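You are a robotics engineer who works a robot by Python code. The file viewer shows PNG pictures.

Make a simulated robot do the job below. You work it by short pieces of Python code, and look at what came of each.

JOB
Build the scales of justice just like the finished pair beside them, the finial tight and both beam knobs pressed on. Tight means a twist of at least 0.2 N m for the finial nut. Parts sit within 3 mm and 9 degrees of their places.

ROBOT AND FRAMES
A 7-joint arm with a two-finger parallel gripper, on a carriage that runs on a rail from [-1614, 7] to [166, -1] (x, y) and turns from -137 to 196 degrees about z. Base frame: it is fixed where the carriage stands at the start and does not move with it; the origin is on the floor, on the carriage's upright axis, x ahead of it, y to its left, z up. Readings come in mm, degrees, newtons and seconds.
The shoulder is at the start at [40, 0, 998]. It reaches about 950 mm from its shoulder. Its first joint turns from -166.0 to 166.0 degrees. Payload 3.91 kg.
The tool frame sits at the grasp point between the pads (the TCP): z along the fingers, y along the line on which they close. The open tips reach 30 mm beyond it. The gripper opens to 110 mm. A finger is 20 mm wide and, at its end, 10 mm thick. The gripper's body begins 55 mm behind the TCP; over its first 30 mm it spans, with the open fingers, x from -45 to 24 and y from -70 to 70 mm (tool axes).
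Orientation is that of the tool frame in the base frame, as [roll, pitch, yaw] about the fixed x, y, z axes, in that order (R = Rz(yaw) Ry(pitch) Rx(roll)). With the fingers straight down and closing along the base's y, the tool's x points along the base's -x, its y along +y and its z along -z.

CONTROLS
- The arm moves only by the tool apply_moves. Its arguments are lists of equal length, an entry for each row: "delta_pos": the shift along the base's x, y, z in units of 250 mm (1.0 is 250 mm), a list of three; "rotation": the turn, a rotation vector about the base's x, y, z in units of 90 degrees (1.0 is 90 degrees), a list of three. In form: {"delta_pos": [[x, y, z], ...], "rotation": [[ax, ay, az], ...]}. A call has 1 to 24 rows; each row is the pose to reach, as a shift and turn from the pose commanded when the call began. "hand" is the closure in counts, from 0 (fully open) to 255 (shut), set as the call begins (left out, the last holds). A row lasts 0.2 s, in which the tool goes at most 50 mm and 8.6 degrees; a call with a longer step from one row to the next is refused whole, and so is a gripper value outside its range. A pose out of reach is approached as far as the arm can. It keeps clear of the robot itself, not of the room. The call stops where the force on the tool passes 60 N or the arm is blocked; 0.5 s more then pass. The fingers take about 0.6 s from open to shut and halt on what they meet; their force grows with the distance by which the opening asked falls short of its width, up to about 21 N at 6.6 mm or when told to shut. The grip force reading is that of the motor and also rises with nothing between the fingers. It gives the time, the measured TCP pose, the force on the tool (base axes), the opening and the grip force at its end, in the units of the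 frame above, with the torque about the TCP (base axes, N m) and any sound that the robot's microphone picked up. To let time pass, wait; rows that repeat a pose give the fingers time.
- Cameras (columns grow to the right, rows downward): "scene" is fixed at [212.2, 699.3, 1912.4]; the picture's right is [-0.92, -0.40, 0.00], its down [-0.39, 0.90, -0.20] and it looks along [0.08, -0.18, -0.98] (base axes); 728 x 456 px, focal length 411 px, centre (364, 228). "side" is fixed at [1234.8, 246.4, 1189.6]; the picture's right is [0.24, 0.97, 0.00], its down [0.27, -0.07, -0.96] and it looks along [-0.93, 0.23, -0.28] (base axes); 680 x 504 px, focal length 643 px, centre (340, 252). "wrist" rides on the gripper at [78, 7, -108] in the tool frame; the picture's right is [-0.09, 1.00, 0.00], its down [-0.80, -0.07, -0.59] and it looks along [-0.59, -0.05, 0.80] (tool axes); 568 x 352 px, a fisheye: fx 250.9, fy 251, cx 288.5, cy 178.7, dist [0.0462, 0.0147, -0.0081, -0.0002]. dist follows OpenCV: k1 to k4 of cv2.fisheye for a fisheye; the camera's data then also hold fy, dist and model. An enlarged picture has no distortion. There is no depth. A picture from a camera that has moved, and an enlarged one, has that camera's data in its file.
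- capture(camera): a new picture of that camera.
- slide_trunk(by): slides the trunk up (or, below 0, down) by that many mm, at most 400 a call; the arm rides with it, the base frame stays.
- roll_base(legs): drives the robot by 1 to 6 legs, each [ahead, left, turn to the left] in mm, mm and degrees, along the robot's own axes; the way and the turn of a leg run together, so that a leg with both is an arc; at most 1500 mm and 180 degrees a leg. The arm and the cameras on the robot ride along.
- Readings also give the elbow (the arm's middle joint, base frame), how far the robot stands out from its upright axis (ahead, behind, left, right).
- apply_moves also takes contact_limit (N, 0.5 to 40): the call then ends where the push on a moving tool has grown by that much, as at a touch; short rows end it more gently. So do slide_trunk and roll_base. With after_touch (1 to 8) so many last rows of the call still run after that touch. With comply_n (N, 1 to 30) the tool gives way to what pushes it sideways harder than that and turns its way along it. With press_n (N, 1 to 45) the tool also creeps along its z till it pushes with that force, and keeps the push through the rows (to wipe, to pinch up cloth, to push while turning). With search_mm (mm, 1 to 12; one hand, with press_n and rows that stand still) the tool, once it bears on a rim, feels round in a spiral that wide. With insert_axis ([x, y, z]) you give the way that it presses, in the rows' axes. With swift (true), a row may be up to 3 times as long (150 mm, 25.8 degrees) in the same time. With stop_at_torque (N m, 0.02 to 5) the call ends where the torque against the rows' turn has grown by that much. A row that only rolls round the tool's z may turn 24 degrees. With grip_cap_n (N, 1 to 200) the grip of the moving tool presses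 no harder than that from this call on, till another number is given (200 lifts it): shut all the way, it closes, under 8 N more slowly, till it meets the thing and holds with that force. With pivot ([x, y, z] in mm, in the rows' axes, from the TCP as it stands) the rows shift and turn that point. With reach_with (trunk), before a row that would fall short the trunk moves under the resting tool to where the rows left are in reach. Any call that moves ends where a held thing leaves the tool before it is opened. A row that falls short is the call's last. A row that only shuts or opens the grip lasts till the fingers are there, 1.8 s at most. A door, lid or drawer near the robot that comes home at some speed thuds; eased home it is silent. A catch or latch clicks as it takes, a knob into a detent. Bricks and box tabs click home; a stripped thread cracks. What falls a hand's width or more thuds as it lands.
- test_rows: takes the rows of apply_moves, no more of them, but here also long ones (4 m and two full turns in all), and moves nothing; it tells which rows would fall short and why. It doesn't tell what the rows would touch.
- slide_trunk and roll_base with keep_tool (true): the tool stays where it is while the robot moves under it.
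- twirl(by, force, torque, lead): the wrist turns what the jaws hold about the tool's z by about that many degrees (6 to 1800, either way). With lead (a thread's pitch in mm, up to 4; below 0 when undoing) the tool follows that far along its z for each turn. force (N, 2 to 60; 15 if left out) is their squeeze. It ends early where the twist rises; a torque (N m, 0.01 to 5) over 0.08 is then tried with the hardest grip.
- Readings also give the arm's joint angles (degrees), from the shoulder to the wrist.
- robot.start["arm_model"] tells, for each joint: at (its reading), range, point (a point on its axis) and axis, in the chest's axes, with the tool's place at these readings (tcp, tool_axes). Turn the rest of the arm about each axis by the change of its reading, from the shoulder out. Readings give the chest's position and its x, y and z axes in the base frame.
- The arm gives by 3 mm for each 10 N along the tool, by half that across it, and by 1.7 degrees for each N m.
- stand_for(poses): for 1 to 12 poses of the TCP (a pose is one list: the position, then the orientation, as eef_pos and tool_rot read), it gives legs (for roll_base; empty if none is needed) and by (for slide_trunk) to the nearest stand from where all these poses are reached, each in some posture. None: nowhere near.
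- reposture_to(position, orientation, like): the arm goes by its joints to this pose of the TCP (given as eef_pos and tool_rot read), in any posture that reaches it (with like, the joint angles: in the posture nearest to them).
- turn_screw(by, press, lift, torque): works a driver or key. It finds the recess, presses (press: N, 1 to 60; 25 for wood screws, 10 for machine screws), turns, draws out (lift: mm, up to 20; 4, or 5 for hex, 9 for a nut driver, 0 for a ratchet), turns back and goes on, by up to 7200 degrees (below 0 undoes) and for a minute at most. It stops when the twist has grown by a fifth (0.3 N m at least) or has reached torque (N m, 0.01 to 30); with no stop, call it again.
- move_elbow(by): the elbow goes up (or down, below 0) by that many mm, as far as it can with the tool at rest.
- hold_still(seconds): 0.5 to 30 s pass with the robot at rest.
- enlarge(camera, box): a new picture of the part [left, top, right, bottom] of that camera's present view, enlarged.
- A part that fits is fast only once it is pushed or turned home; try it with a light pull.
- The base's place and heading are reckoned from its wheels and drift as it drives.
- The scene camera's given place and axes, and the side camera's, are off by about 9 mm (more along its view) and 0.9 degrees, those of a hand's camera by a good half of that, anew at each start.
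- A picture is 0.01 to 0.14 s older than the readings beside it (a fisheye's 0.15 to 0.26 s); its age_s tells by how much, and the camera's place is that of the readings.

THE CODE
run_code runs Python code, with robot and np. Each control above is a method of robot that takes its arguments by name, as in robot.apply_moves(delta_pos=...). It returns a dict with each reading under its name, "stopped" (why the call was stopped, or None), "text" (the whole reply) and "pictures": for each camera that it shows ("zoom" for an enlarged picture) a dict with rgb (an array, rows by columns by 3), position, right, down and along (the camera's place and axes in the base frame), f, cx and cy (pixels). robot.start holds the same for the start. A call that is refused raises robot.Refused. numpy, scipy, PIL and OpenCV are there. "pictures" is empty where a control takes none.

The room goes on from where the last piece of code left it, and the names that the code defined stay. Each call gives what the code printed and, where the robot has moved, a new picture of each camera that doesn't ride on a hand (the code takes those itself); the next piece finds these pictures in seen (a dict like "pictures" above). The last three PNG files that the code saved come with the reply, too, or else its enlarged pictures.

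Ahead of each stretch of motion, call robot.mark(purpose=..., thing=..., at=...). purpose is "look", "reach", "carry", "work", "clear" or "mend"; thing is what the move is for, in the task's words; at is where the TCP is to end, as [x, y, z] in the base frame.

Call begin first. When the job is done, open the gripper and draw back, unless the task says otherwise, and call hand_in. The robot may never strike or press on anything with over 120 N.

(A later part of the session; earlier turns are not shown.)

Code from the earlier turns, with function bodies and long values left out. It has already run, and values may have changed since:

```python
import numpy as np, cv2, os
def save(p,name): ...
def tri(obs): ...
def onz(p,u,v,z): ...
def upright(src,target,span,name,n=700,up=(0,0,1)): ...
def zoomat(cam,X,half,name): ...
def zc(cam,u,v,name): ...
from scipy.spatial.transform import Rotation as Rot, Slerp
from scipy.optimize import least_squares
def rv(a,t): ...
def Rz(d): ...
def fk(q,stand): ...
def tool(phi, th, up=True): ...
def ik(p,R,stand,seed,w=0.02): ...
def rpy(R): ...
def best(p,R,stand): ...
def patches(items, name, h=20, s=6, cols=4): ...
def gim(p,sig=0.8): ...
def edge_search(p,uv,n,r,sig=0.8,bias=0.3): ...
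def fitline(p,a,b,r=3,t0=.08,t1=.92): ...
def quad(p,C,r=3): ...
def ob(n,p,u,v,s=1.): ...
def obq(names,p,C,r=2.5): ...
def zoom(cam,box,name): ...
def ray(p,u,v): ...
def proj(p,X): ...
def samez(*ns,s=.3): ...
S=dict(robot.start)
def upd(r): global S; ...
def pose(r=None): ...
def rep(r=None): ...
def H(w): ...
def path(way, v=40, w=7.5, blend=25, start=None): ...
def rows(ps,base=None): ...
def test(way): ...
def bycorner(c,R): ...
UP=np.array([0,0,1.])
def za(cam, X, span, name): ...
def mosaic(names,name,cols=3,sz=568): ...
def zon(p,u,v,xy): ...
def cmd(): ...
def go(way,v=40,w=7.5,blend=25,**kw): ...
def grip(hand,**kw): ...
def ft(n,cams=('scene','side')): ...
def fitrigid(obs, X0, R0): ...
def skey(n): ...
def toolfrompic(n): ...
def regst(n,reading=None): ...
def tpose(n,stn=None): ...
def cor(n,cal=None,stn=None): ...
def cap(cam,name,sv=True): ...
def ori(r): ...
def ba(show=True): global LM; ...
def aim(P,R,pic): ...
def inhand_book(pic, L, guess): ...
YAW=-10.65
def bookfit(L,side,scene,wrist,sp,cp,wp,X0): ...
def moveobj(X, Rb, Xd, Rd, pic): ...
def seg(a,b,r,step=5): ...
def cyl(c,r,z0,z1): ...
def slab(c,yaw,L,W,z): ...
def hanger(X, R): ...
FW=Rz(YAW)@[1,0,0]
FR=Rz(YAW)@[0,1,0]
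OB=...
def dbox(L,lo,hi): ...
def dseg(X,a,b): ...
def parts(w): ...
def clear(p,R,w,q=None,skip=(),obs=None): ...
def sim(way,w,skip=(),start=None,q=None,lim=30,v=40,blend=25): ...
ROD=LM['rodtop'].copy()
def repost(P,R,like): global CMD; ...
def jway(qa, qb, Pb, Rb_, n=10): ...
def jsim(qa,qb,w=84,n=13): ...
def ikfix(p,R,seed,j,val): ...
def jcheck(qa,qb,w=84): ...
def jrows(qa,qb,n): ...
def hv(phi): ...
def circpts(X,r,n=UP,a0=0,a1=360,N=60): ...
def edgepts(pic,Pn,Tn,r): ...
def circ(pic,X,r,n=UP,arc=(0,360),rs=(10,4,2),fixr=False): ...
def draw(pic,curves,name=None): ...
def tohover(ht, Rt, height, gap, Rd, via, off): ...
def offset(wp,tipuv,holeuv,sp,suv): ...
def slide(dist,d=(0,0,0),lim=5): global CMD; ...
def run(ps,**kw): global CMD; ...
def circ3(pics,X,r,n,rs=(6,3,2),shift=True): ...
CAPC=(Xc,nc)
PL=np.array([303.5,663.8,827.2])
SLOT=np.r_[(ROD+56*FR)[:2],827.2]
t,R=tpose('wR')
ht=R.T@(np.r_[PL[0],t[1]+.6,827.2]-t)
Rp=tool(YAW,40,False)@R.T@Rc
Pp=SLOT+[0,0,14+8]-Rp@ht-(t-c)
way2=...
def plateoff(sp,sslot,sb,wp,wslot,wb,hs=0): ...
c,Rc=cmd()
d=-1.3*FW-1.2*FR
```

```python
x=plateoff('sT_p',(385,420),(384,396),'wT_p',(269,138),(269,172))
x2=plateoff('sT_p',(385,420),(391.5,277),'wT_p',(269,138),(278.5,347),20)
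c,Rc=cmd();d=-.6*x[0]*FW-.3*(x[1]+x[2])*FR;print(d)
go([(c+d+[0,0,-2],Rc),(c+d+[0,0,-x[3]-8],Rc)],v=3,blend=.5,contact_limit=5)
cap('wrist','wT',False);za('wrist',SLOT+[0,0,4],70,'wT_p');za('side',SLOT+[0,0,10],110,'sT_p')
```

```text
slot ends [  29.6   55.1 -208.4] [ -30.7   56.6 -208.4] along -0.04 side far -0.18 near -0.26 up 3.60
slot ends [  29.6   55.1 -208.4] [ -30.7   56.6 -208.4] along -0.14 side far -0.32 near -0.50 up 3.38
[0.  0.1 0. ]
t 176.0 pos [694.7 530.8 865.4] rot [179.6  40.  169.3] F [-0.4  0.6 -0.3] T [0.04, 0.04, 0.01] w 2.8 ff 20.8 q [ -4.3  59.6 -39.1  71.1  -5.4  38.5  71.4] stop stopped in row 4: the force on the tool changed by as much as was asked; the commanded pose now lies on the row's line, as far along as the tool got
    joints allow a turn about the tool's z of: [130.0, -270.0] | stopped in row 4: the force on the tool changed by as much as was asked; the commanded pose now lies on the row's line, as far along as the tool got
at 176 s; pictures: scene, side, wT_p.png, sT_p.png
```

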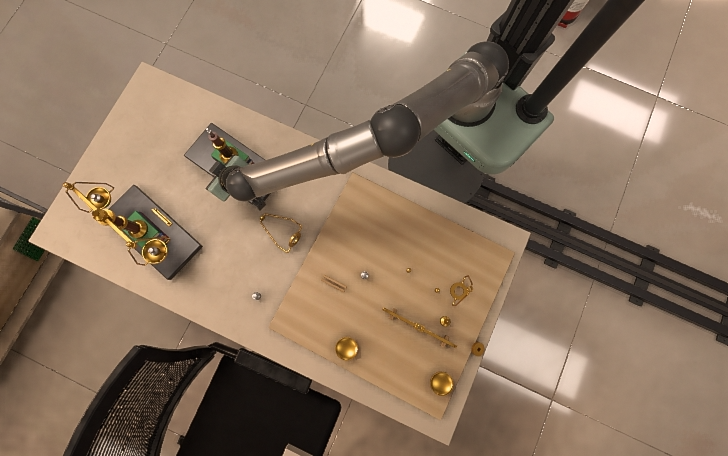

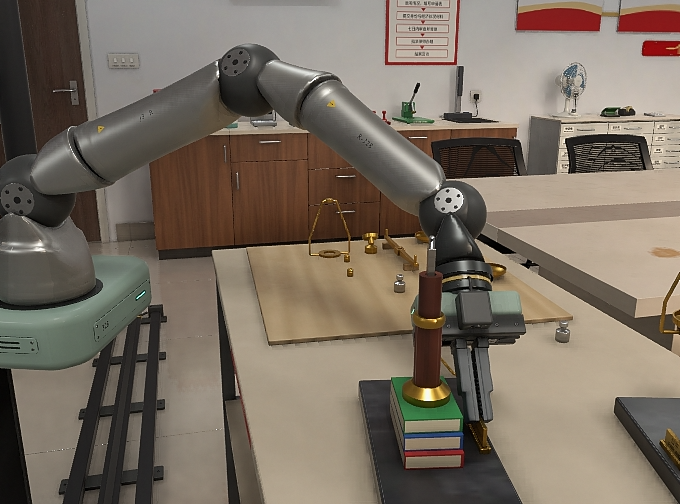

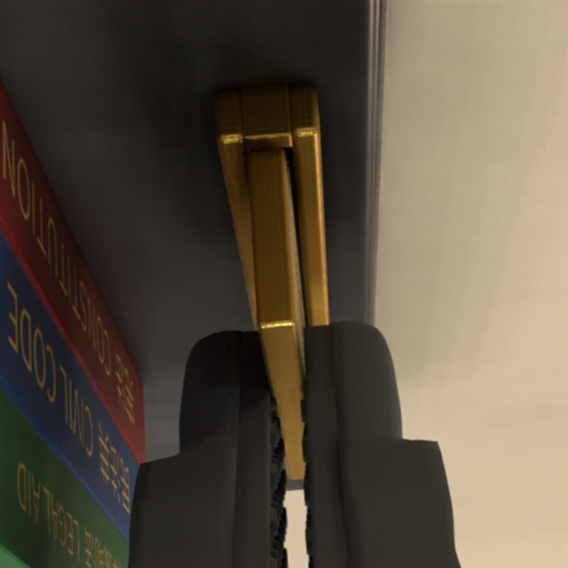

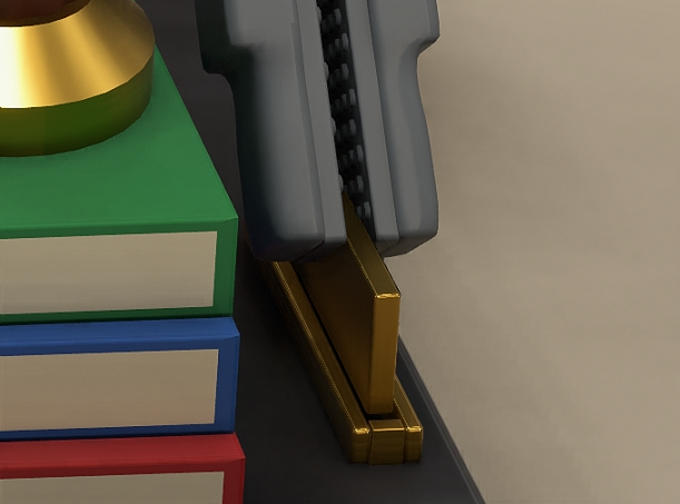

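```python
x=plateoff('sT_p',(385,420),(380.5,414),'wT_p',(269.5,149),(266,150))
x2=plateoff('sT_p',(385,420),(388,294),'wT_p',(269.5,149),(277,324),20)
CMD=(np.r_[(c+d)[:2],pose()[0][2]],Rc);c,Rc=cmd();d=-.7*x[0]*FW-.45*(x[1]+x[2])*FR;print(d)
go([(c+d+[0,0,.3],Rc),(c+d+[0,0,-1],Rc),(c+d+[0,0,-9],Rc)],v=2.5,blend=.2,contact_limit=6)
cap('wrist','wT',False);za('wrist',SLOT+[0,0,4],70,'wT_p');za('side',SLOT+[0,0,10],110,'sT_p')
```

```text
slot ends [  29.6   55.1 -208.4] [ -29.2   56.5 -208.4] along -0.72 side far -0.29 near -0.38 up 0.12
slot ends [  29.6   55.1 -208.4] [ -29.2   56.5 -208.4] along -0.92 side far -0.40 near -0.49 up 0.09
[0.6 0.2 0. ]
t 177.3 pos [695.8 530.1 864.4] rot [179.6  40.  169.3] F [-0.1  0.1  0.9] T [0.01, -0.07, 0.0] w 2.8 ff 20.9 q [ -4.3  59.6 -39.1  71.2  -5.5  38.4  71.3] stop stopped in row 4: the force on the tool changed by as much as was asked; the commanded pose now lies on the row's line, as far along as the tool got
    joints allow a turn about the tool's z of: [130.0, -270.0] | stopped in row 4: the force on the tool changed by as much as was asked; the commanded pose now lies on the row's line, as far along as the tool got
at 177 s; pictures: scene, side, wT_p.png, sT_p.png
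```

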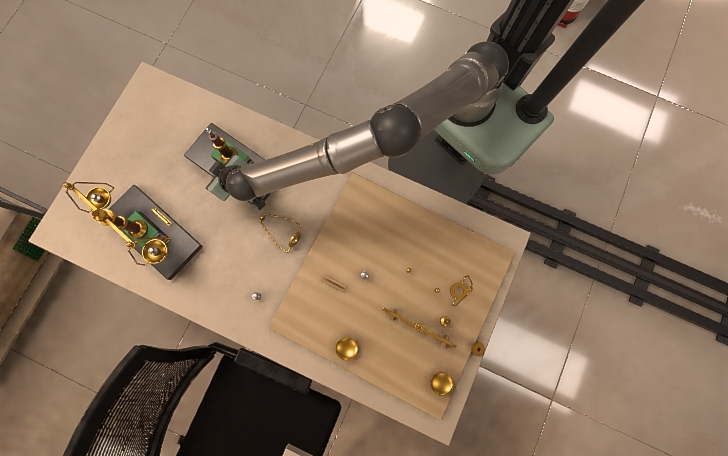

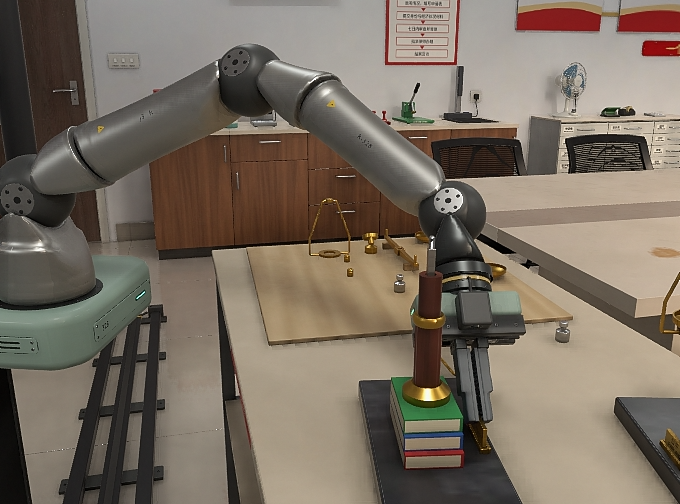

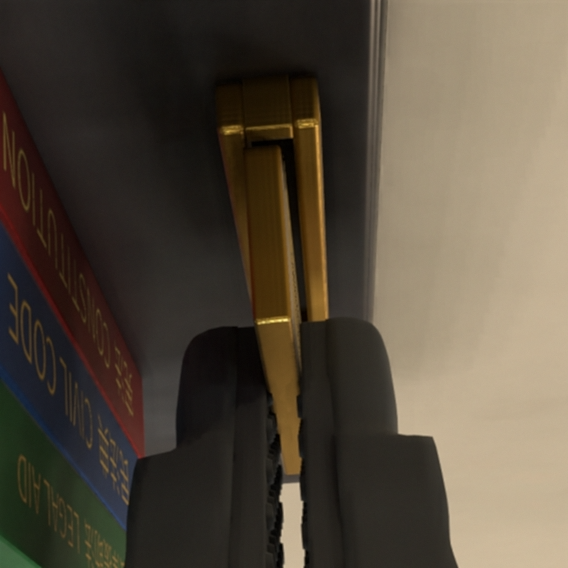

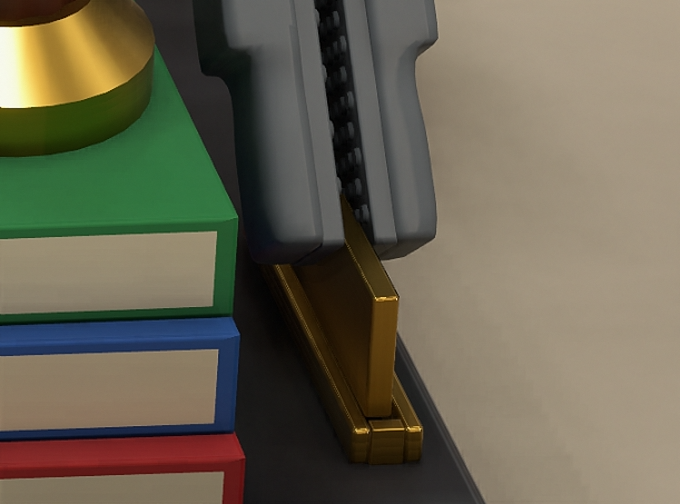

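```python
x=plateoff('sT_p',(385,420),(378.5,417),'wT_p',(270.5,140),(263,147))
CMD=(np.r_[(c+d)[:2],pose()[0][2]],Rc);c,Rc=cmd();d=.9*FR
run([(c+d+[0,0,.2],Rc)])
cap('wrist','wT',False);za('wrist',SLOT+[0,0,4],70,'wT_p');za('side',SLOT+[0,0,10],110,'sT_p')
```

```text
slot ends [  29.6   55.1 -208.4] [ -31.2   56.7 -208.4] along 0.18 side far -0.85 near -0.87 up 0.24
t 178.4 pos [696.6 530.3 863.5] rot [179.7  40.  169.3] F [ 0.4 -0.2 -0.5] T [0.03, 0.02, 0.0] w 2.8 ff 21.0 q [ -4.2  59.8 -39.1  70.9  -5.4  38.5  71.3] stop None
    joints allow a turn about the tool's z of: [130.0, -270.0]
   err [ 0.1 -1.2 -1.1] [0.2 0.1 0.2]
at 178 s; pictures: scene, side, wT_p.png, sT_p.png
```

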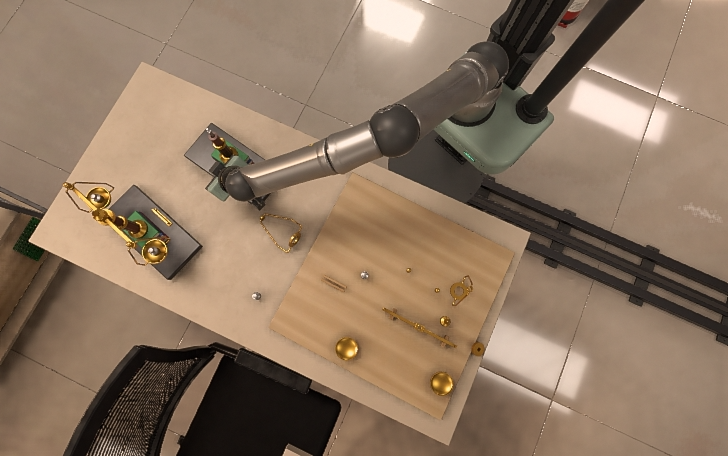

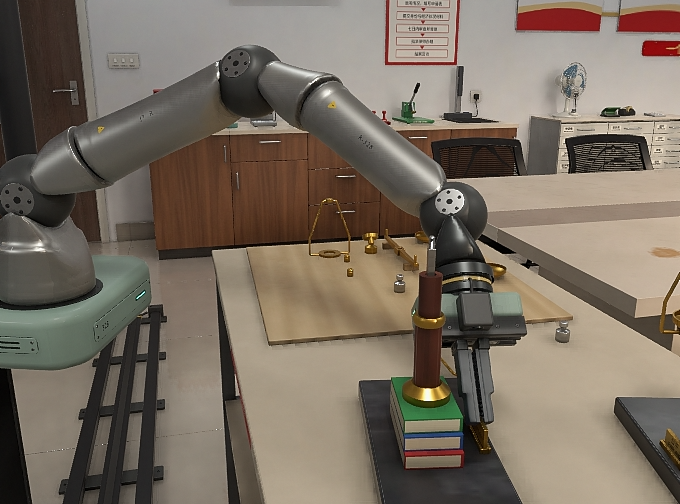

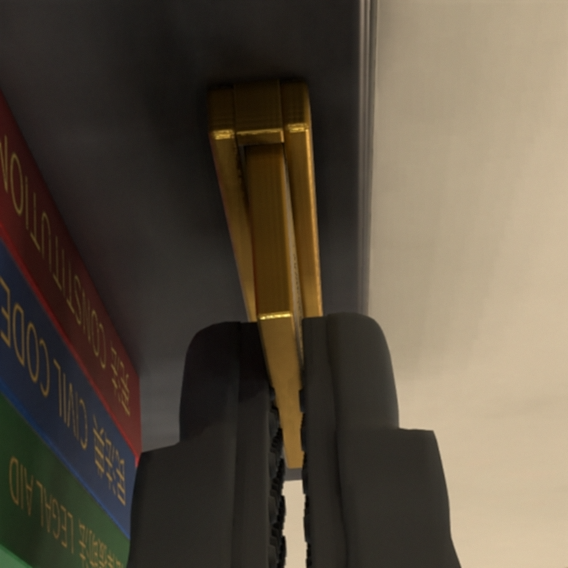

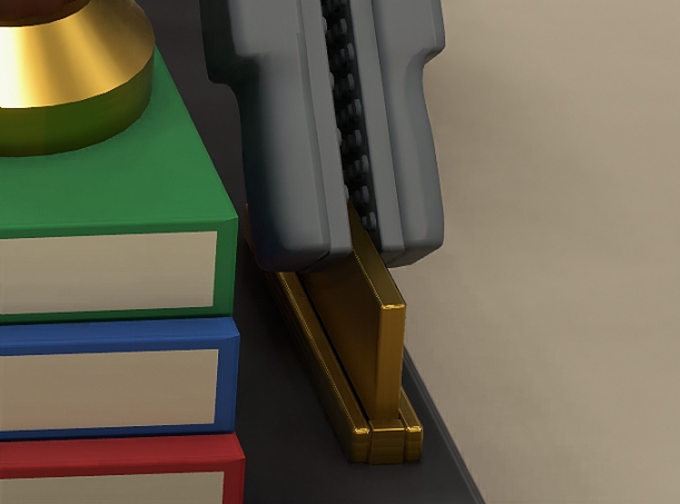

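```python
c,Rc=cmd();e0=pose()[0]-c
go([(c+[0,0,-8],Rc)],v=2.5,contact_limit=6)
if CMD is None: CMD=(np.r_[c[:2],pose()[0][2]-e0[2]],Rc)
za('side',SLOT+[0,0,10],110,'sT_p');print(zon('sT_p',391,333,SLOT+29.5*FW))
OB['plate']=seg(SLOT-29*FW+[0,0,12],SLOT+29*FW+[0,0,12],2)
Xc,nc=CAPC;ac=np.degrees(np.arctan2(nc[1],nc[0]));Rg=tool(ac,0);G=Xc-3.5*nc;Pg=np.r_[G[:2]+1.5*hv(ac)[:2],808.8+30]
c,Rc=cmd()
way=[(c-12*FW+[0,0,26],Rc),(c-100*FW+[0,25,70],Rc),([200,640,1000],tool(ac,10,True)),(Pg+[30,0,95],Rg),(Pg+[0,0,45],Rg)]
way[2]=(way[2][0],tool(ac-180,12,False))
q=sim(way+[(Pg,Rg)],12,skip=('cap',));q=sim(way[2:]+[(Pg,Rg)],54,skip=('cap',),start=way[1]);test(way+[(Pg,Rg)])
```

```text
t 179.5 pos [696.9 530.7 858.4] rot [179.7  40.1 169.3] F [-0.7 -0.4  3.9] T [0.02, -0.02, -0.03] w 2.8 ff 21.0 q [ -4.2  60.4 -39.1  70.8  -5.3  38.1  71.7] stop None
    joints allow a turn about the tool's z of: [130.0, -270.0]
   err [ 0.4 -0.8  1.8] [0.2 0.  0.2]
[737.1 522.4 841.5]
25 rows; ik err 0.0 margin 41 jump 4 q [-53.5  60.5 -19.2  55.7  18.3  66.4 108.5] {'base': (18.3, 'tip-', 0), 'books': (6.6, 'fin-', 0), 'foot': (11.3, 'fin-', 0), 'long': (22.4, 'body', 0), 'bead': (24.5, 'motor', 0), 'plate': (3.4, 'tip-', 0)}
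22 rows; ik err 0.0 margin 41 jump 13 q [-53.4  60.5 -19.1  55.7  18.1  66.3 108.6] {}
every row is in reach
at 180 s; pictures: scene, side, sT_p.png
```

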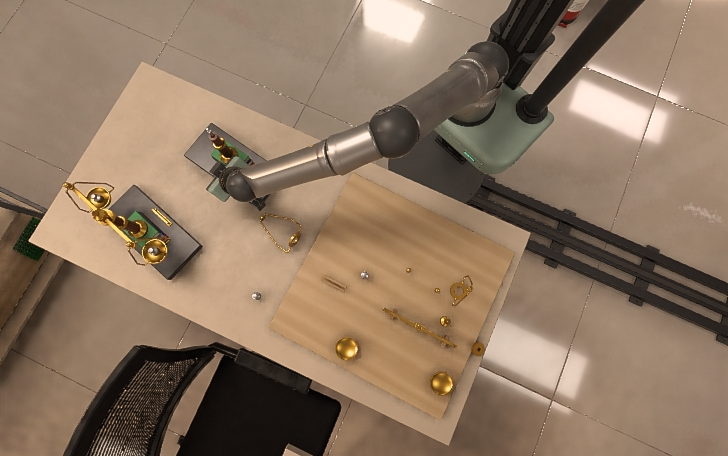

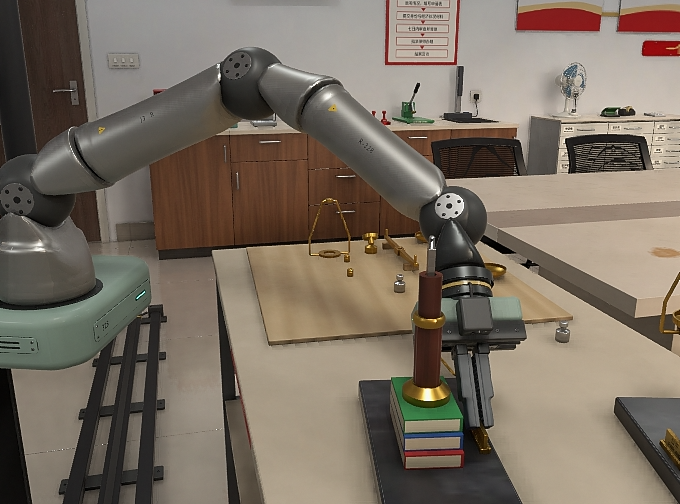

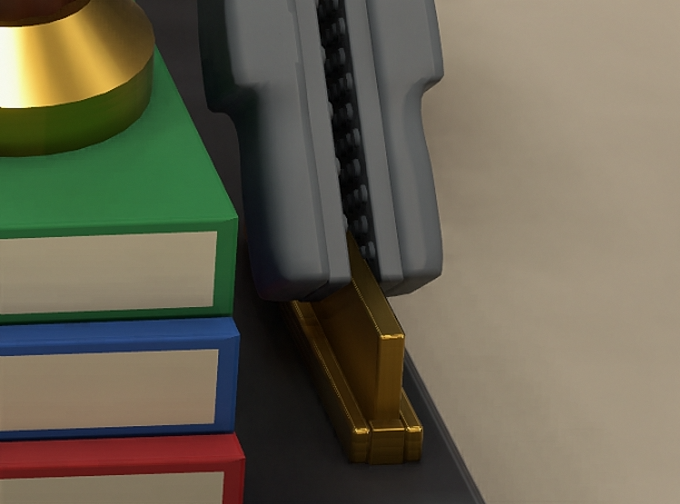

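```python
robot.mark(purpose='clear',thing='nameplate',at=way[1][0].tolist())
grip(H(10))
ps=path(way,v=42,start=cmd());print(len(ps))
run(ps[:6])
robot.mark(purpose='reach',thing='capital of the column',at=Pg.tolist())
run(ps[6:],hand=H(54))
cap('wrist','wU');za('wrist',Xc,70,'wU_c');za('side',SLOT+[0,0,10],110,'sT_p')
```

```text
t 180.5 pos [696.9 530.7 858.4] rot [179.7  40.1 169.4] F [0.4 0.1 0.5] T [0.03, 0.02, 0.0] w 9.8 ff 0.0 q [ -4.2  60.3 -39.1  70.8  -5.3  38.1  71.6] stop None
    mean force: [0.21, 0.43, 0.19] | joints allow a turn about the tool's z of: [130.0, -270.0]
   err [ 0.4 -0.8  1.8] [0.2 0.  0.3]
23
t 182.2 pos [517.6 588.9 938. ] rot [-179.7   34.4  170.9] F [-0.1 -0.7 -0.2] T [-0.04, -0.02, -0.01] w 9.8 ff 0.0 q [-22.6  48.5 -40.5  77.9  -5.3  51.8  77.6] stop None
    joints allow a turn about the tool's z of: [130.0, -280.0]
   err [ 0.1  0.7 -3.5] [ 0.   0.  -0.2]
t 186.1 pos [-107.7  661.   883. ] rot [179.9   0.  177.6] F [0.9 0.4 0.2] T [0.0, 0.02, -0.03] w 54.3 ff 0.1 q [-53.2  57.2 -18.8  54.6  16.8  70.4 109.3] stop None
    joints allow a turn about the tool's z of: [70.0, -310.0]
   err [ 0.7 -1.9 -0.8] [ 0.1 -0.   0.1]
at 186 s; pictures: scene, side, wU.png, wU_c.png, sT_p.png
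```

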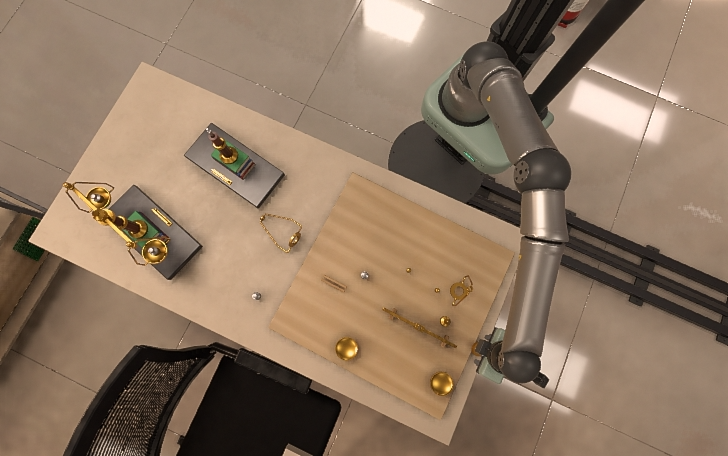

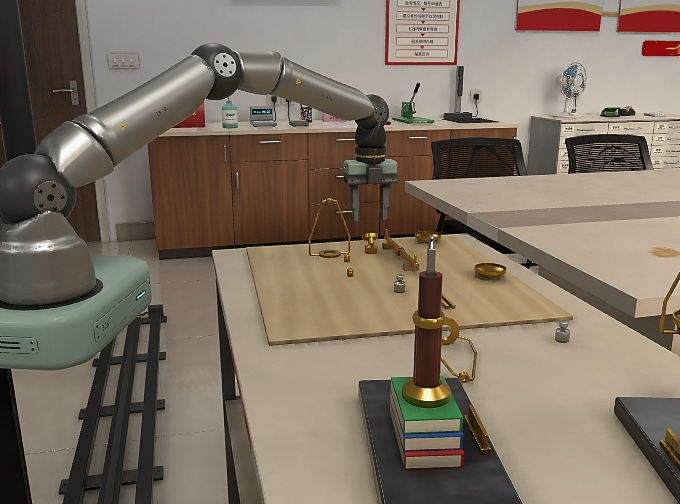

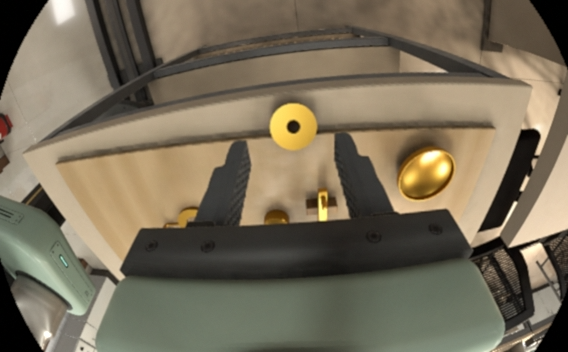

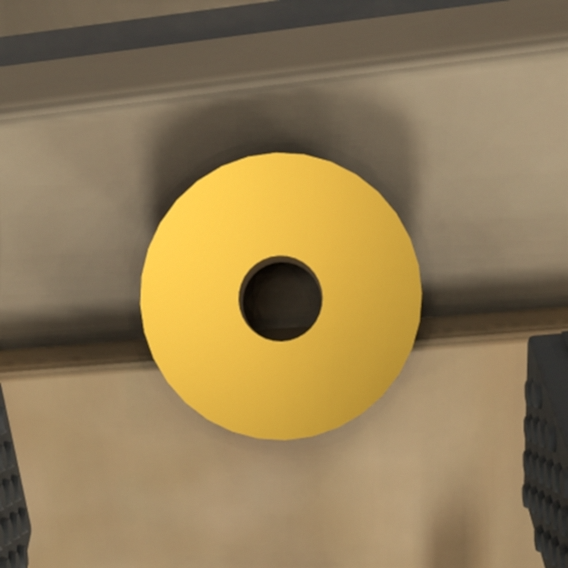

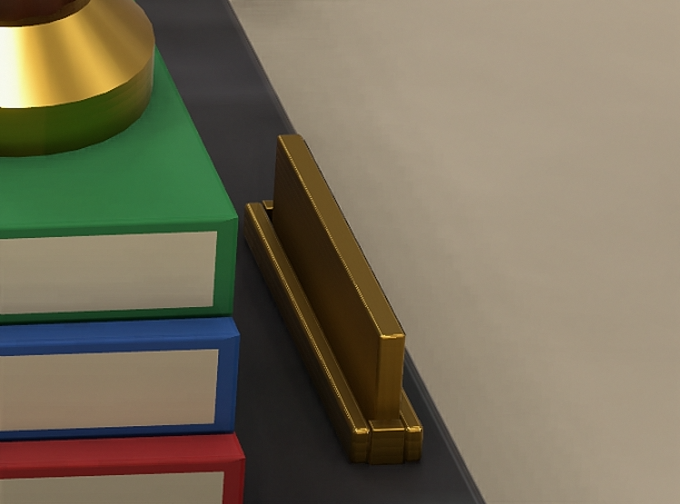

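```python
za('wrist',LM['pan2'],90,'wU_p2')
X,r,e=circ('wU_c',Xc,18,nc,rs=(25,8,3));print(X,r,e,Xc)
G=X-3.5*nc;Pg=np.r_[G[:2]+1.0*hv(ac)[:2],808.8+30];a,B=aim(Pg,Rg,'wU');print(a-cmd()[0])
go([(a+[0,0,22],B),(a,B)],v=14,blend=8,contact_limit=6)
cap('wrist','wV',False);za('wrist',X,70,'wV_c');t,R=tpose('wV');X,r,e=circ('wV_c',X,18,nc,rs=(25,8,3));print(X,r,e,R.T@(X-3.5*nc-t))
za('side',X+[0,0,5],120,'sV_c')
```

```text
[-108.3  662.7  818.1] 18.002027683093768 0.21684658179702004 [-108.5  663.   818. ]
[  0.3   2.  -44.3]
t 188.3 pos [-108.2  665.9  839.1] rot [179.9  -0.1 177.6] F [-0.2  0.2 -0.5] T [0.03, -0.01, 0.0] w 54.3 ff 0.0 q [-52.7  60.8 -18.2  54.6  17.3  66.8 108.9] stop None
    joints allow a turn about the tool's z of: [70.0, -310.0]
   err [-0.2  0.9 -0.4] [0.2 0.2 0.2]
[-108.8  663.   817.9] 17.907389558030886 0.24158784476488443 [-1.5 -3.1 25. ]
at 188 s; pictures: scene, side, wU_p2.png, wV_c.png, sV_c.png
```

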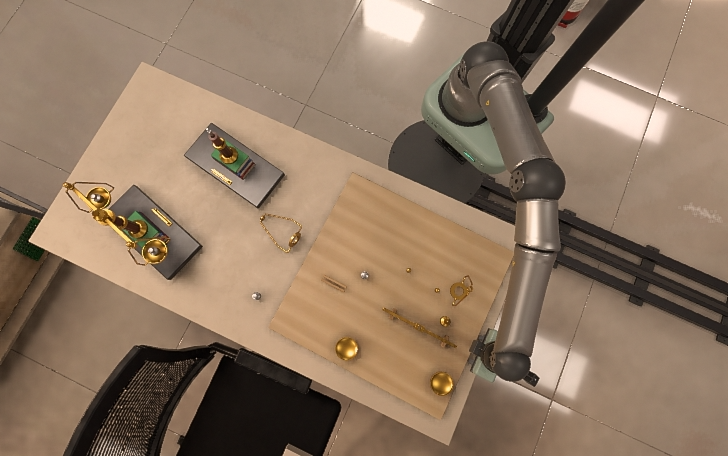

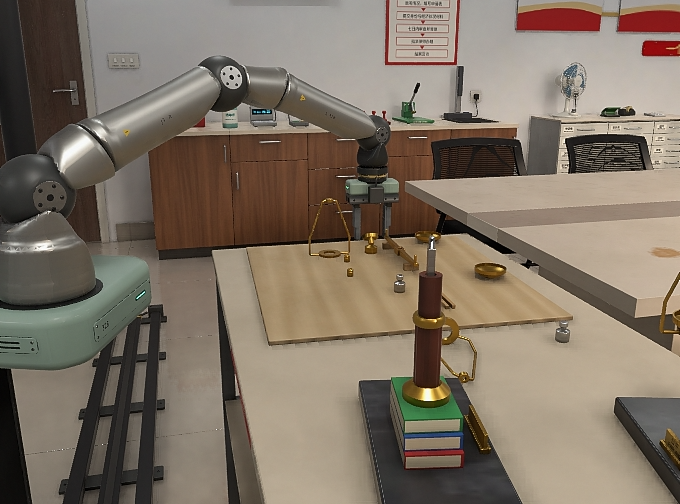

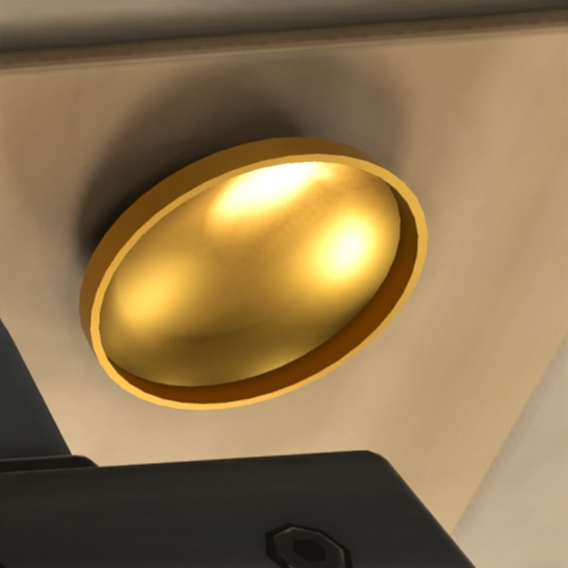

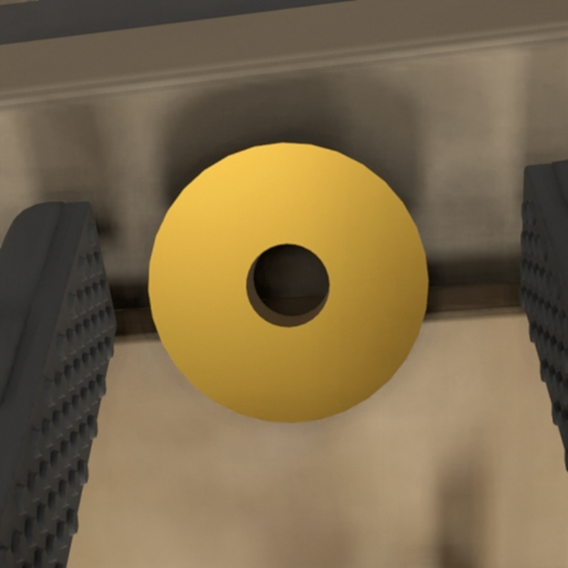

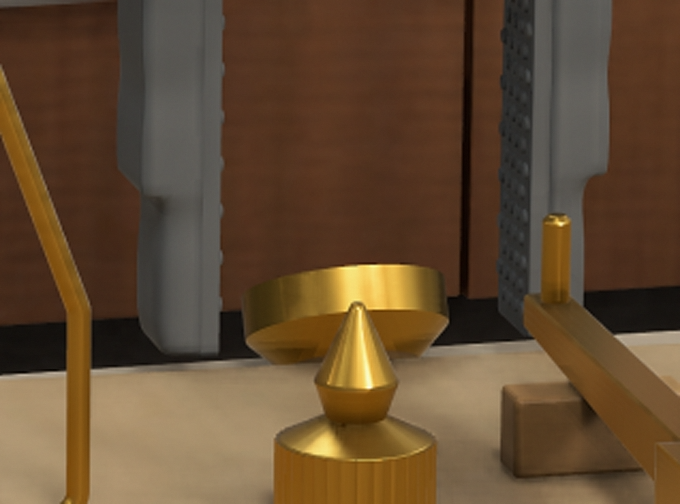

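```python
c,Rc=cmd();run([(c+R@[0,-2,0],Rc)])
grip(255)
cap('wrist','wW',False);za('wrist',X,70,'wW_c');t,R=tpose('wW');X,r,e=circ('wW_c',X,18,nc,rs=(25,8,3));ht=R.T@(X-t);print(X,r,e,ht)
nt=R.T@nc
def level(R,nt):
    n=R@nt;ax=np.cross(n,UP);return Rot.from_rotvec(ax/np.linalg.norm(ax)*np.arccos(n[2])).as_matrix()@R
c,Rc=cmd();Rl=level(R,nt);Rp=Rz(-62)@Rl@R.T@Rc;OB.pop('cap')
way,Pp=tohover(ht,None,14,5,Rp,[(c+[0,0,60],Rc),([60,640,1010],Rz(-10)@level(R,nt))],np.array([0,0,-1.]))
q=sim(way+[(Pp-[0,0,44],Rp)],36,blend=14)
```

```text
t 188.8 pos [-108.4  663.5  838.5] rot [179.9  -0.1 177.6] F [-0.5  0.2  0.3] T [0.01, 0.02, -0.04] w 54.3 ff 0.1 q [-52.9  60.4 -18.1  55.5  17.3  66.3 108.9] stop None
    joints allow a turn about the tool's z of: [70.0, -310.0]
   err [-0.3  0.5 -1. ] [0.2 0.2 0.2]
t 189.4 pos [-108.6  663.5  838.5] rot [179.9  -0.1 177.6] F [ 0.4  0.2 -0.9] T [-0.02, 0.05, -0.04] w 33.1 ff 21.0 q [-52.9  60.4 -18.1  55.5  17.3  66.3 108.9] stop None
    mean force: [-0.33, 0.3, -0.23] | joints allow a turn about the tool's z of: [70.0, -310.0]
   err [-0.5  0.5 -1. ] [0.2 0.2 0.2]
[-109.   663.5  817.7] 17.977072894255105 0.24765914669222294 [ 0.7  0.  21.3]
27 rows; ik err 0.0 margin 24 jump 11 q [ 24.7  48.5 -30.9  54.2  49.8  85.5  82. ] {'rod': (12.9, 'tip+', 25), 'short': (8.1, 'tip+', 26)}
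at 189 s; pictures: scene, side, wW_c.png
```

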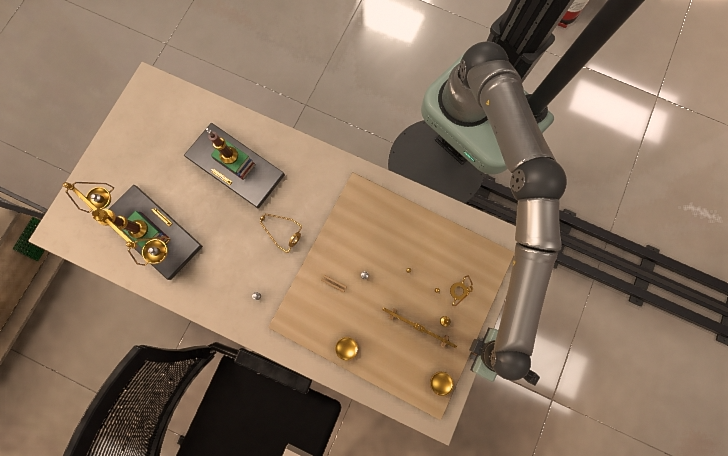

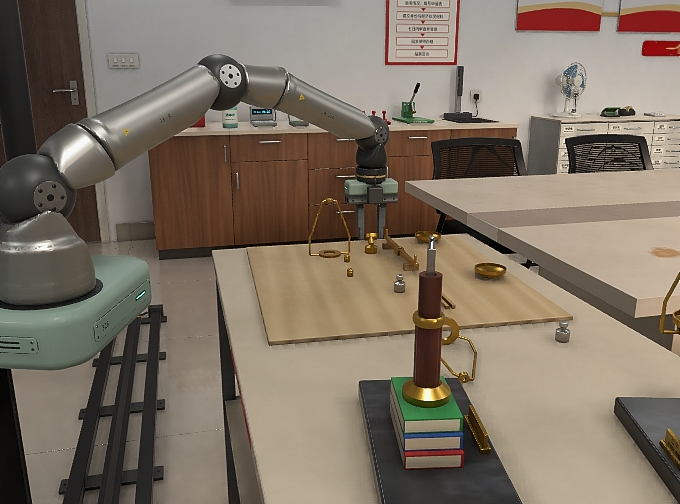

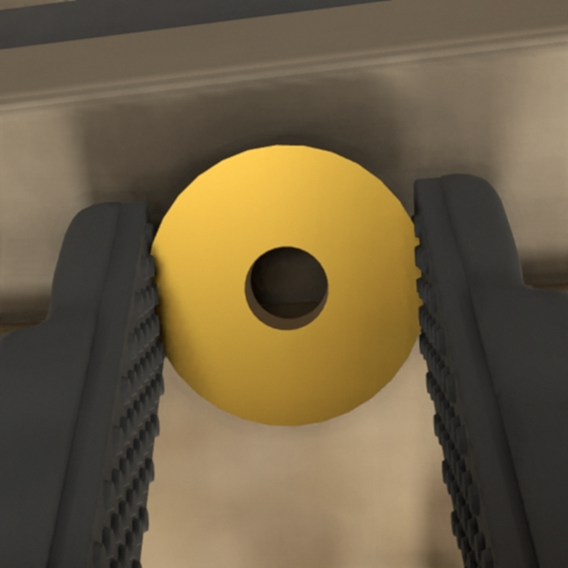

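```python
robot.mark(purpose='carry',thing='capital of the column',at=(Pp-[0,0,44]).tolist())
go(way,v=44,blend=14)
cap('wrist','wX',False);za('wrist',ROD+[0,0,15],60,'wX_r');za('side',ROD+[0,0,10],100,'sX_r');za('scene',ROD+[0,0,15],200,'cX_r')
```

```text
t 194.7 pos [ 700.8  461.9 1073.7] rot [179.9 -27.1 115.3] F [-0.2  0.5 -2. ] T [-0.01, 0.01, 0.02] w 33.1 ff 20.7 q [ 25.9  47.3 -30.6  48.8  49.   90.2  85.8] stop None
    joints allow a turn about the tool's z of: [90.0, -270.0]
   err [-1.7 -2.3 -0.5] [ 0.2 -0.1 -0.2]
at 195 s; pictures: scene, side, wX_r.png, sX_r.png, cX_r.png
```

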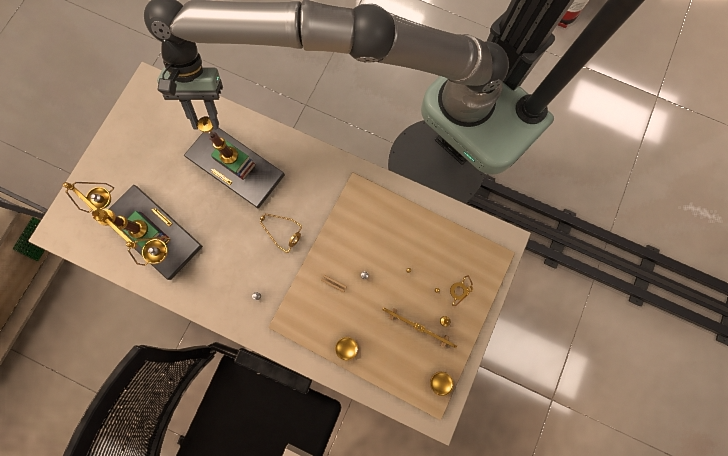

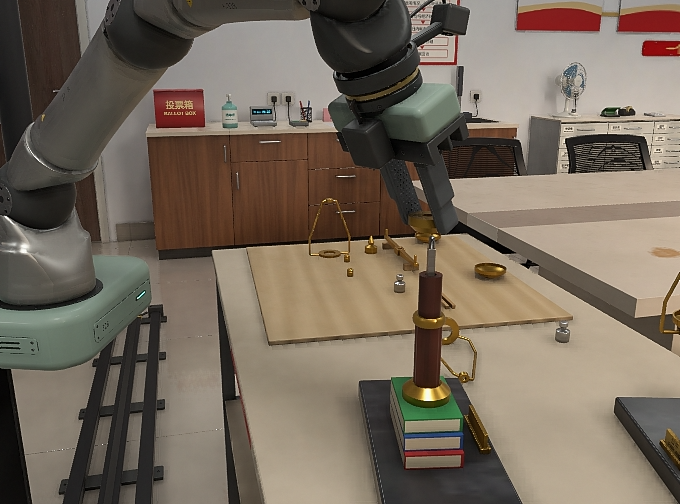

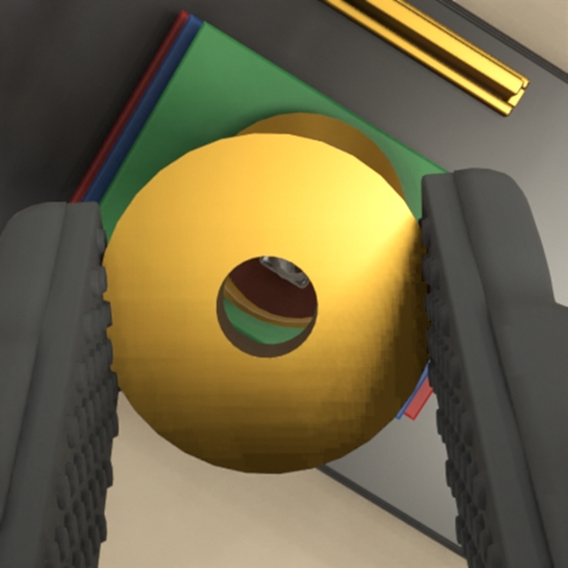

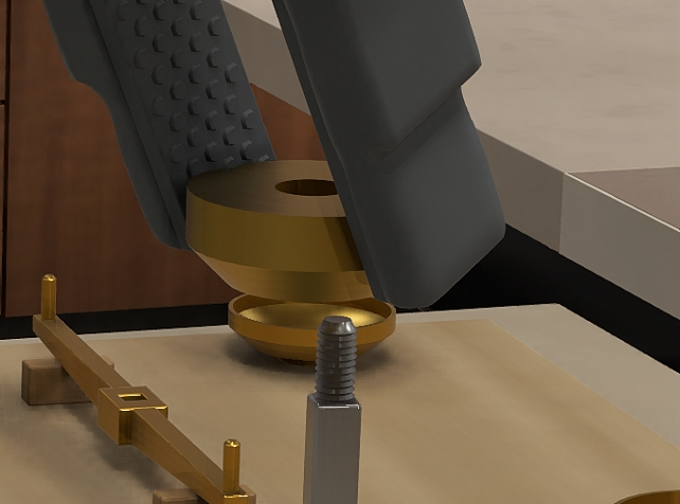

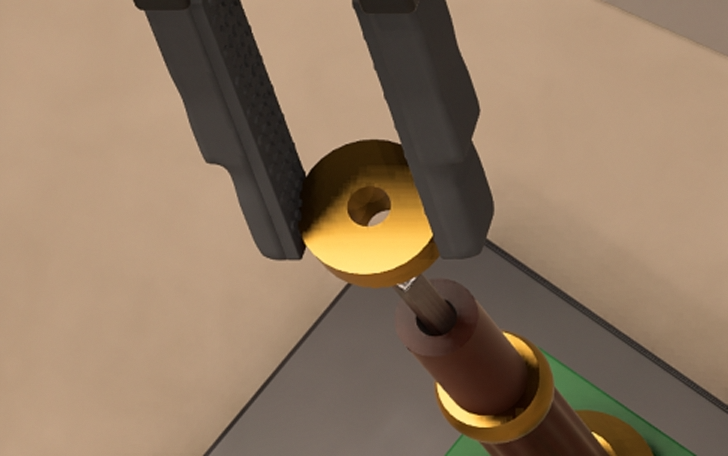

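```python
X,e=tri([('sX_r',312,187.5),('cX_r',369,206)]);print(X-ROD,e,onz('wX_r',267.5,306.5,X[2])-ROD)
c,Rc=cmd();d=np.r_[(ROD-X)[:2]*.85,0];dz=ROD[2]+14+2-X[2]
go([(c+d+[0,0,dz+1],Rc),(c+d+[0,0,dz-10],Rc)],v=5,blend=.5,contact_limit=6)
cap('wrist','wY',False);za('wrist',ROD,50,'wY_r');za('side',ROD,100,'sY_r');
```

```text
[-0.9 -4.4 19.7] [np.float64(0.03040441931495058), np.float64(0.030404419315035992)] [-0.9 -1.8 19.7]
t 196.2 pos [ 703.2  467.2 1060.5] rot [179.9 -27.1 115.3] F [-0.1 -1.1 -1.5] T [-0.02, 0.02, -0.02] w 33.1 ff 21.1 q [ 25.8  48.4 -30.2  48.9  49.2  88.9  85.5] stop None
    joints allow a turn about the tool's z of: [90.0, -270.0]
   err [-0.1 -0.8 -0. ] [ 0.2 -0.1 -0.2]
at 196 s; pictures: scene, side, wY_r.png, sY_r.png
```

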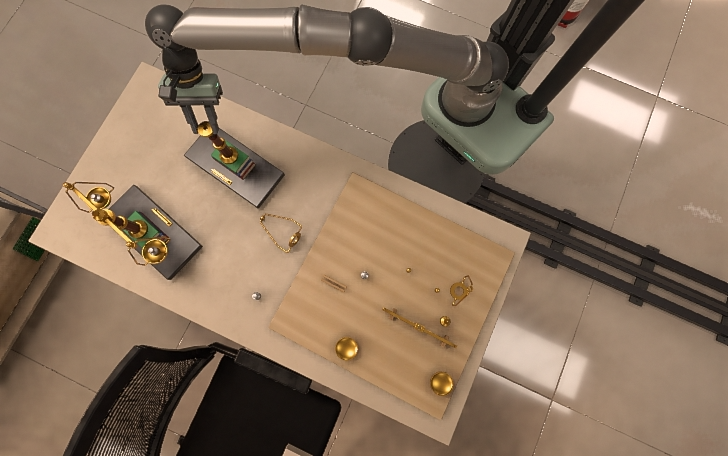

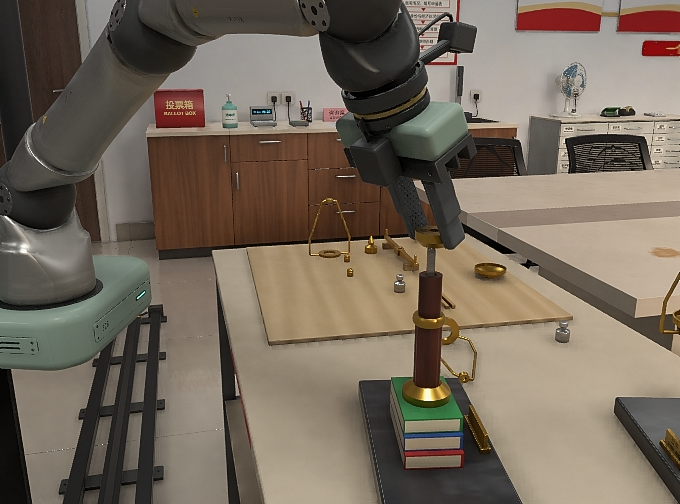

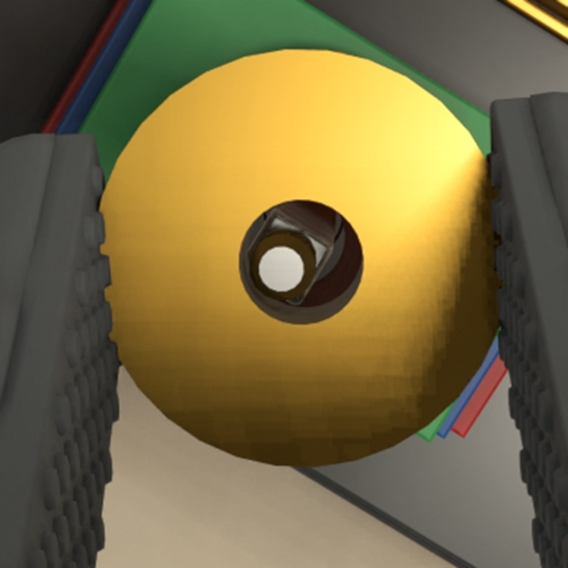

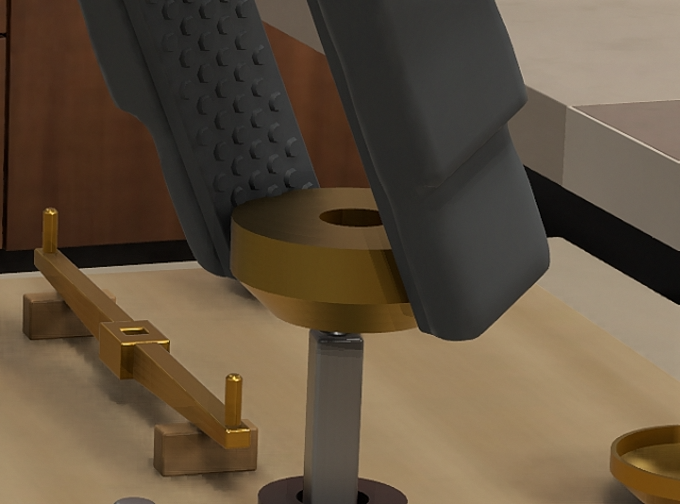

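```python
d,z=offset('wY_r',(281,268),(301,262),'sY_r',(355,217))
c,Rc=cmd();d=d*.58
go([(c+d+[0,0,-.3],Rc),(c+d+[0,0,-2],Rc)],v=3,blend=.2)
cap('wrist','wY',False);za('wrist',ROD,50,'wY_r');za('side',ROD,100,'sY_r');
```

```text
offset [-1.4 -1.6 -5.5] side says [-1.4 -1.5 -5.5]
t 197.0 pos [ 701.6  467.3 1058.5] rot [180.  -27.1 115.2] F [ 0.3  0.4 -0.8] T [-0.01, 0.0, -0.01] w 33.1 ff 21.2 q [ 25.6  48.2 -30.2  49.6  49.1  88.6  85.3] stop None
    joints allow a turn about the tool's z of: [90.0, -270.0]
   err [-0.9  0.3 -0. ] [ 0.1 -0.  -0.3]
at 197 s; pictures: scene, side, wY_r.png, sY_r.png
```

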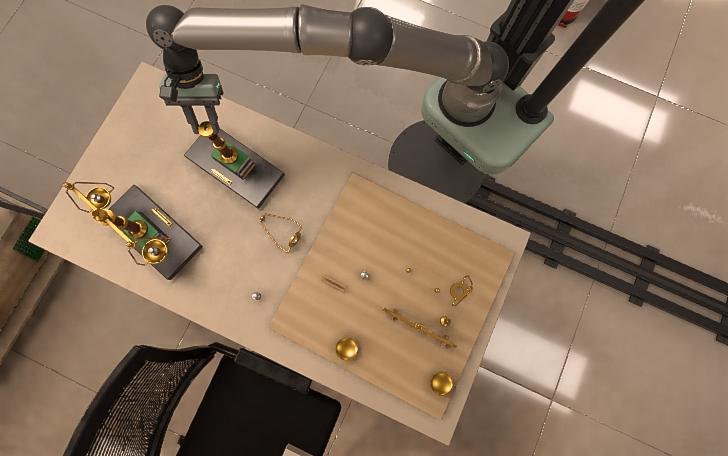

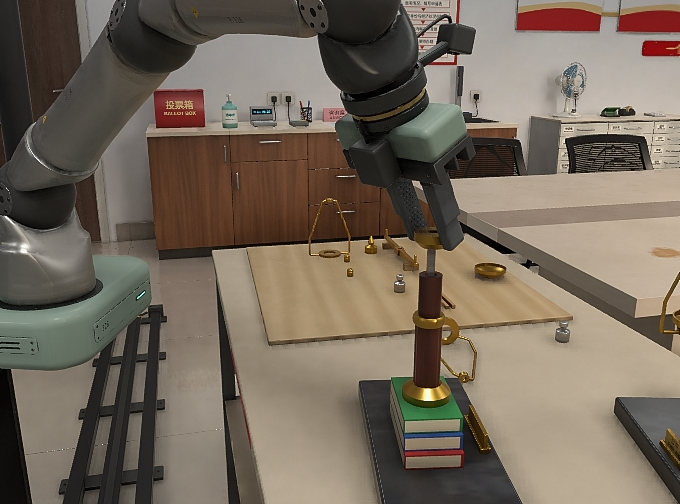

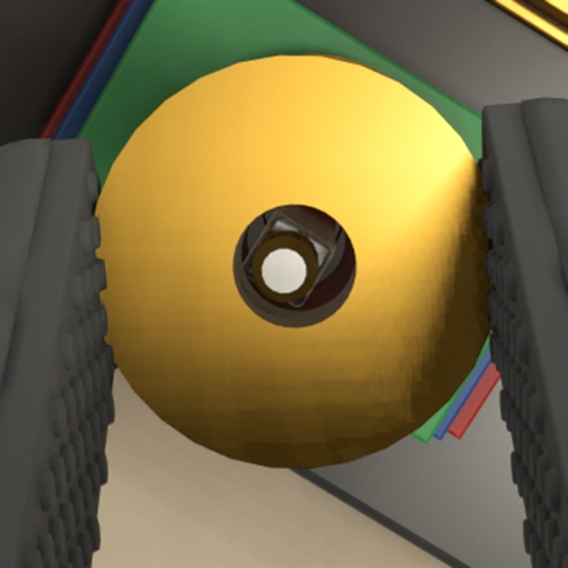

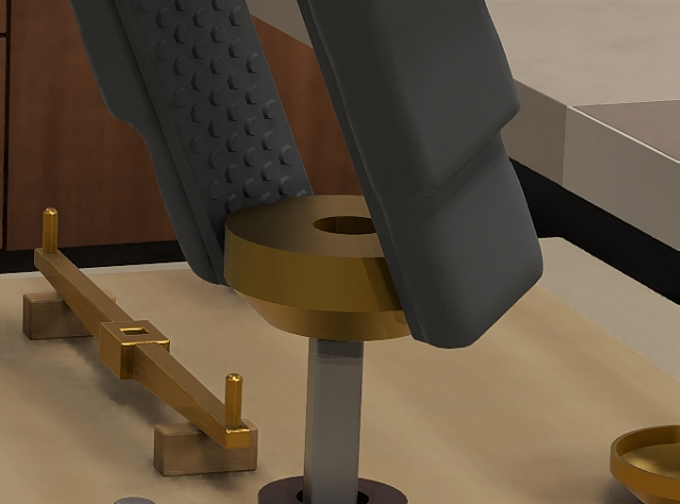

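```python
d,z=offset('wY_r',(284,270.5),(294.5,266),'sY_r',(349,225))
c,Rc=cmd();d=d*.9;e0=pose()[0]-c
go([(c+d+[0,0,-.3],Rc),(c+d+[0,0,-2],Rc),(c+d+[0,0,-(z-1011.3)-3],Rc)],v=4,blend=.2,contact_limit=6)
if CMD is None: CMD=(np.r_[(c+d)[:2],pose()[0][2]-e0[2]],Rc)
za('side',ROD-[0,0,20],120,'sY_r');
```

```text
offset [-0.7 -1.1 -4.2] side says [-0.7 -1.  -4.2]
t 198.2 pos [ 701.7  465.2 1056.3] rot [180.  -27.1 115.2] F [ 0.1  0.  -0.2] T [-0.01, -0.03, 0.03] w 33.1 ff 20.9 q [ 25.7  48.2 -30.1  49.9  49.   88.3  85. ] stop stopped in row 4: the force on the tool changed by as much as was asked; the commanded pose now lies on the row's line, as far along as the tool got
    joints allow a turn about the tool's z of: [90.0, -270.0] | stopped in row 4: the force on the tool changed by as much as was asked; the commanded pose now lies on the row's line, as far along as the tool got
at 198 s; pictures: scene, side, sY_r.png
```

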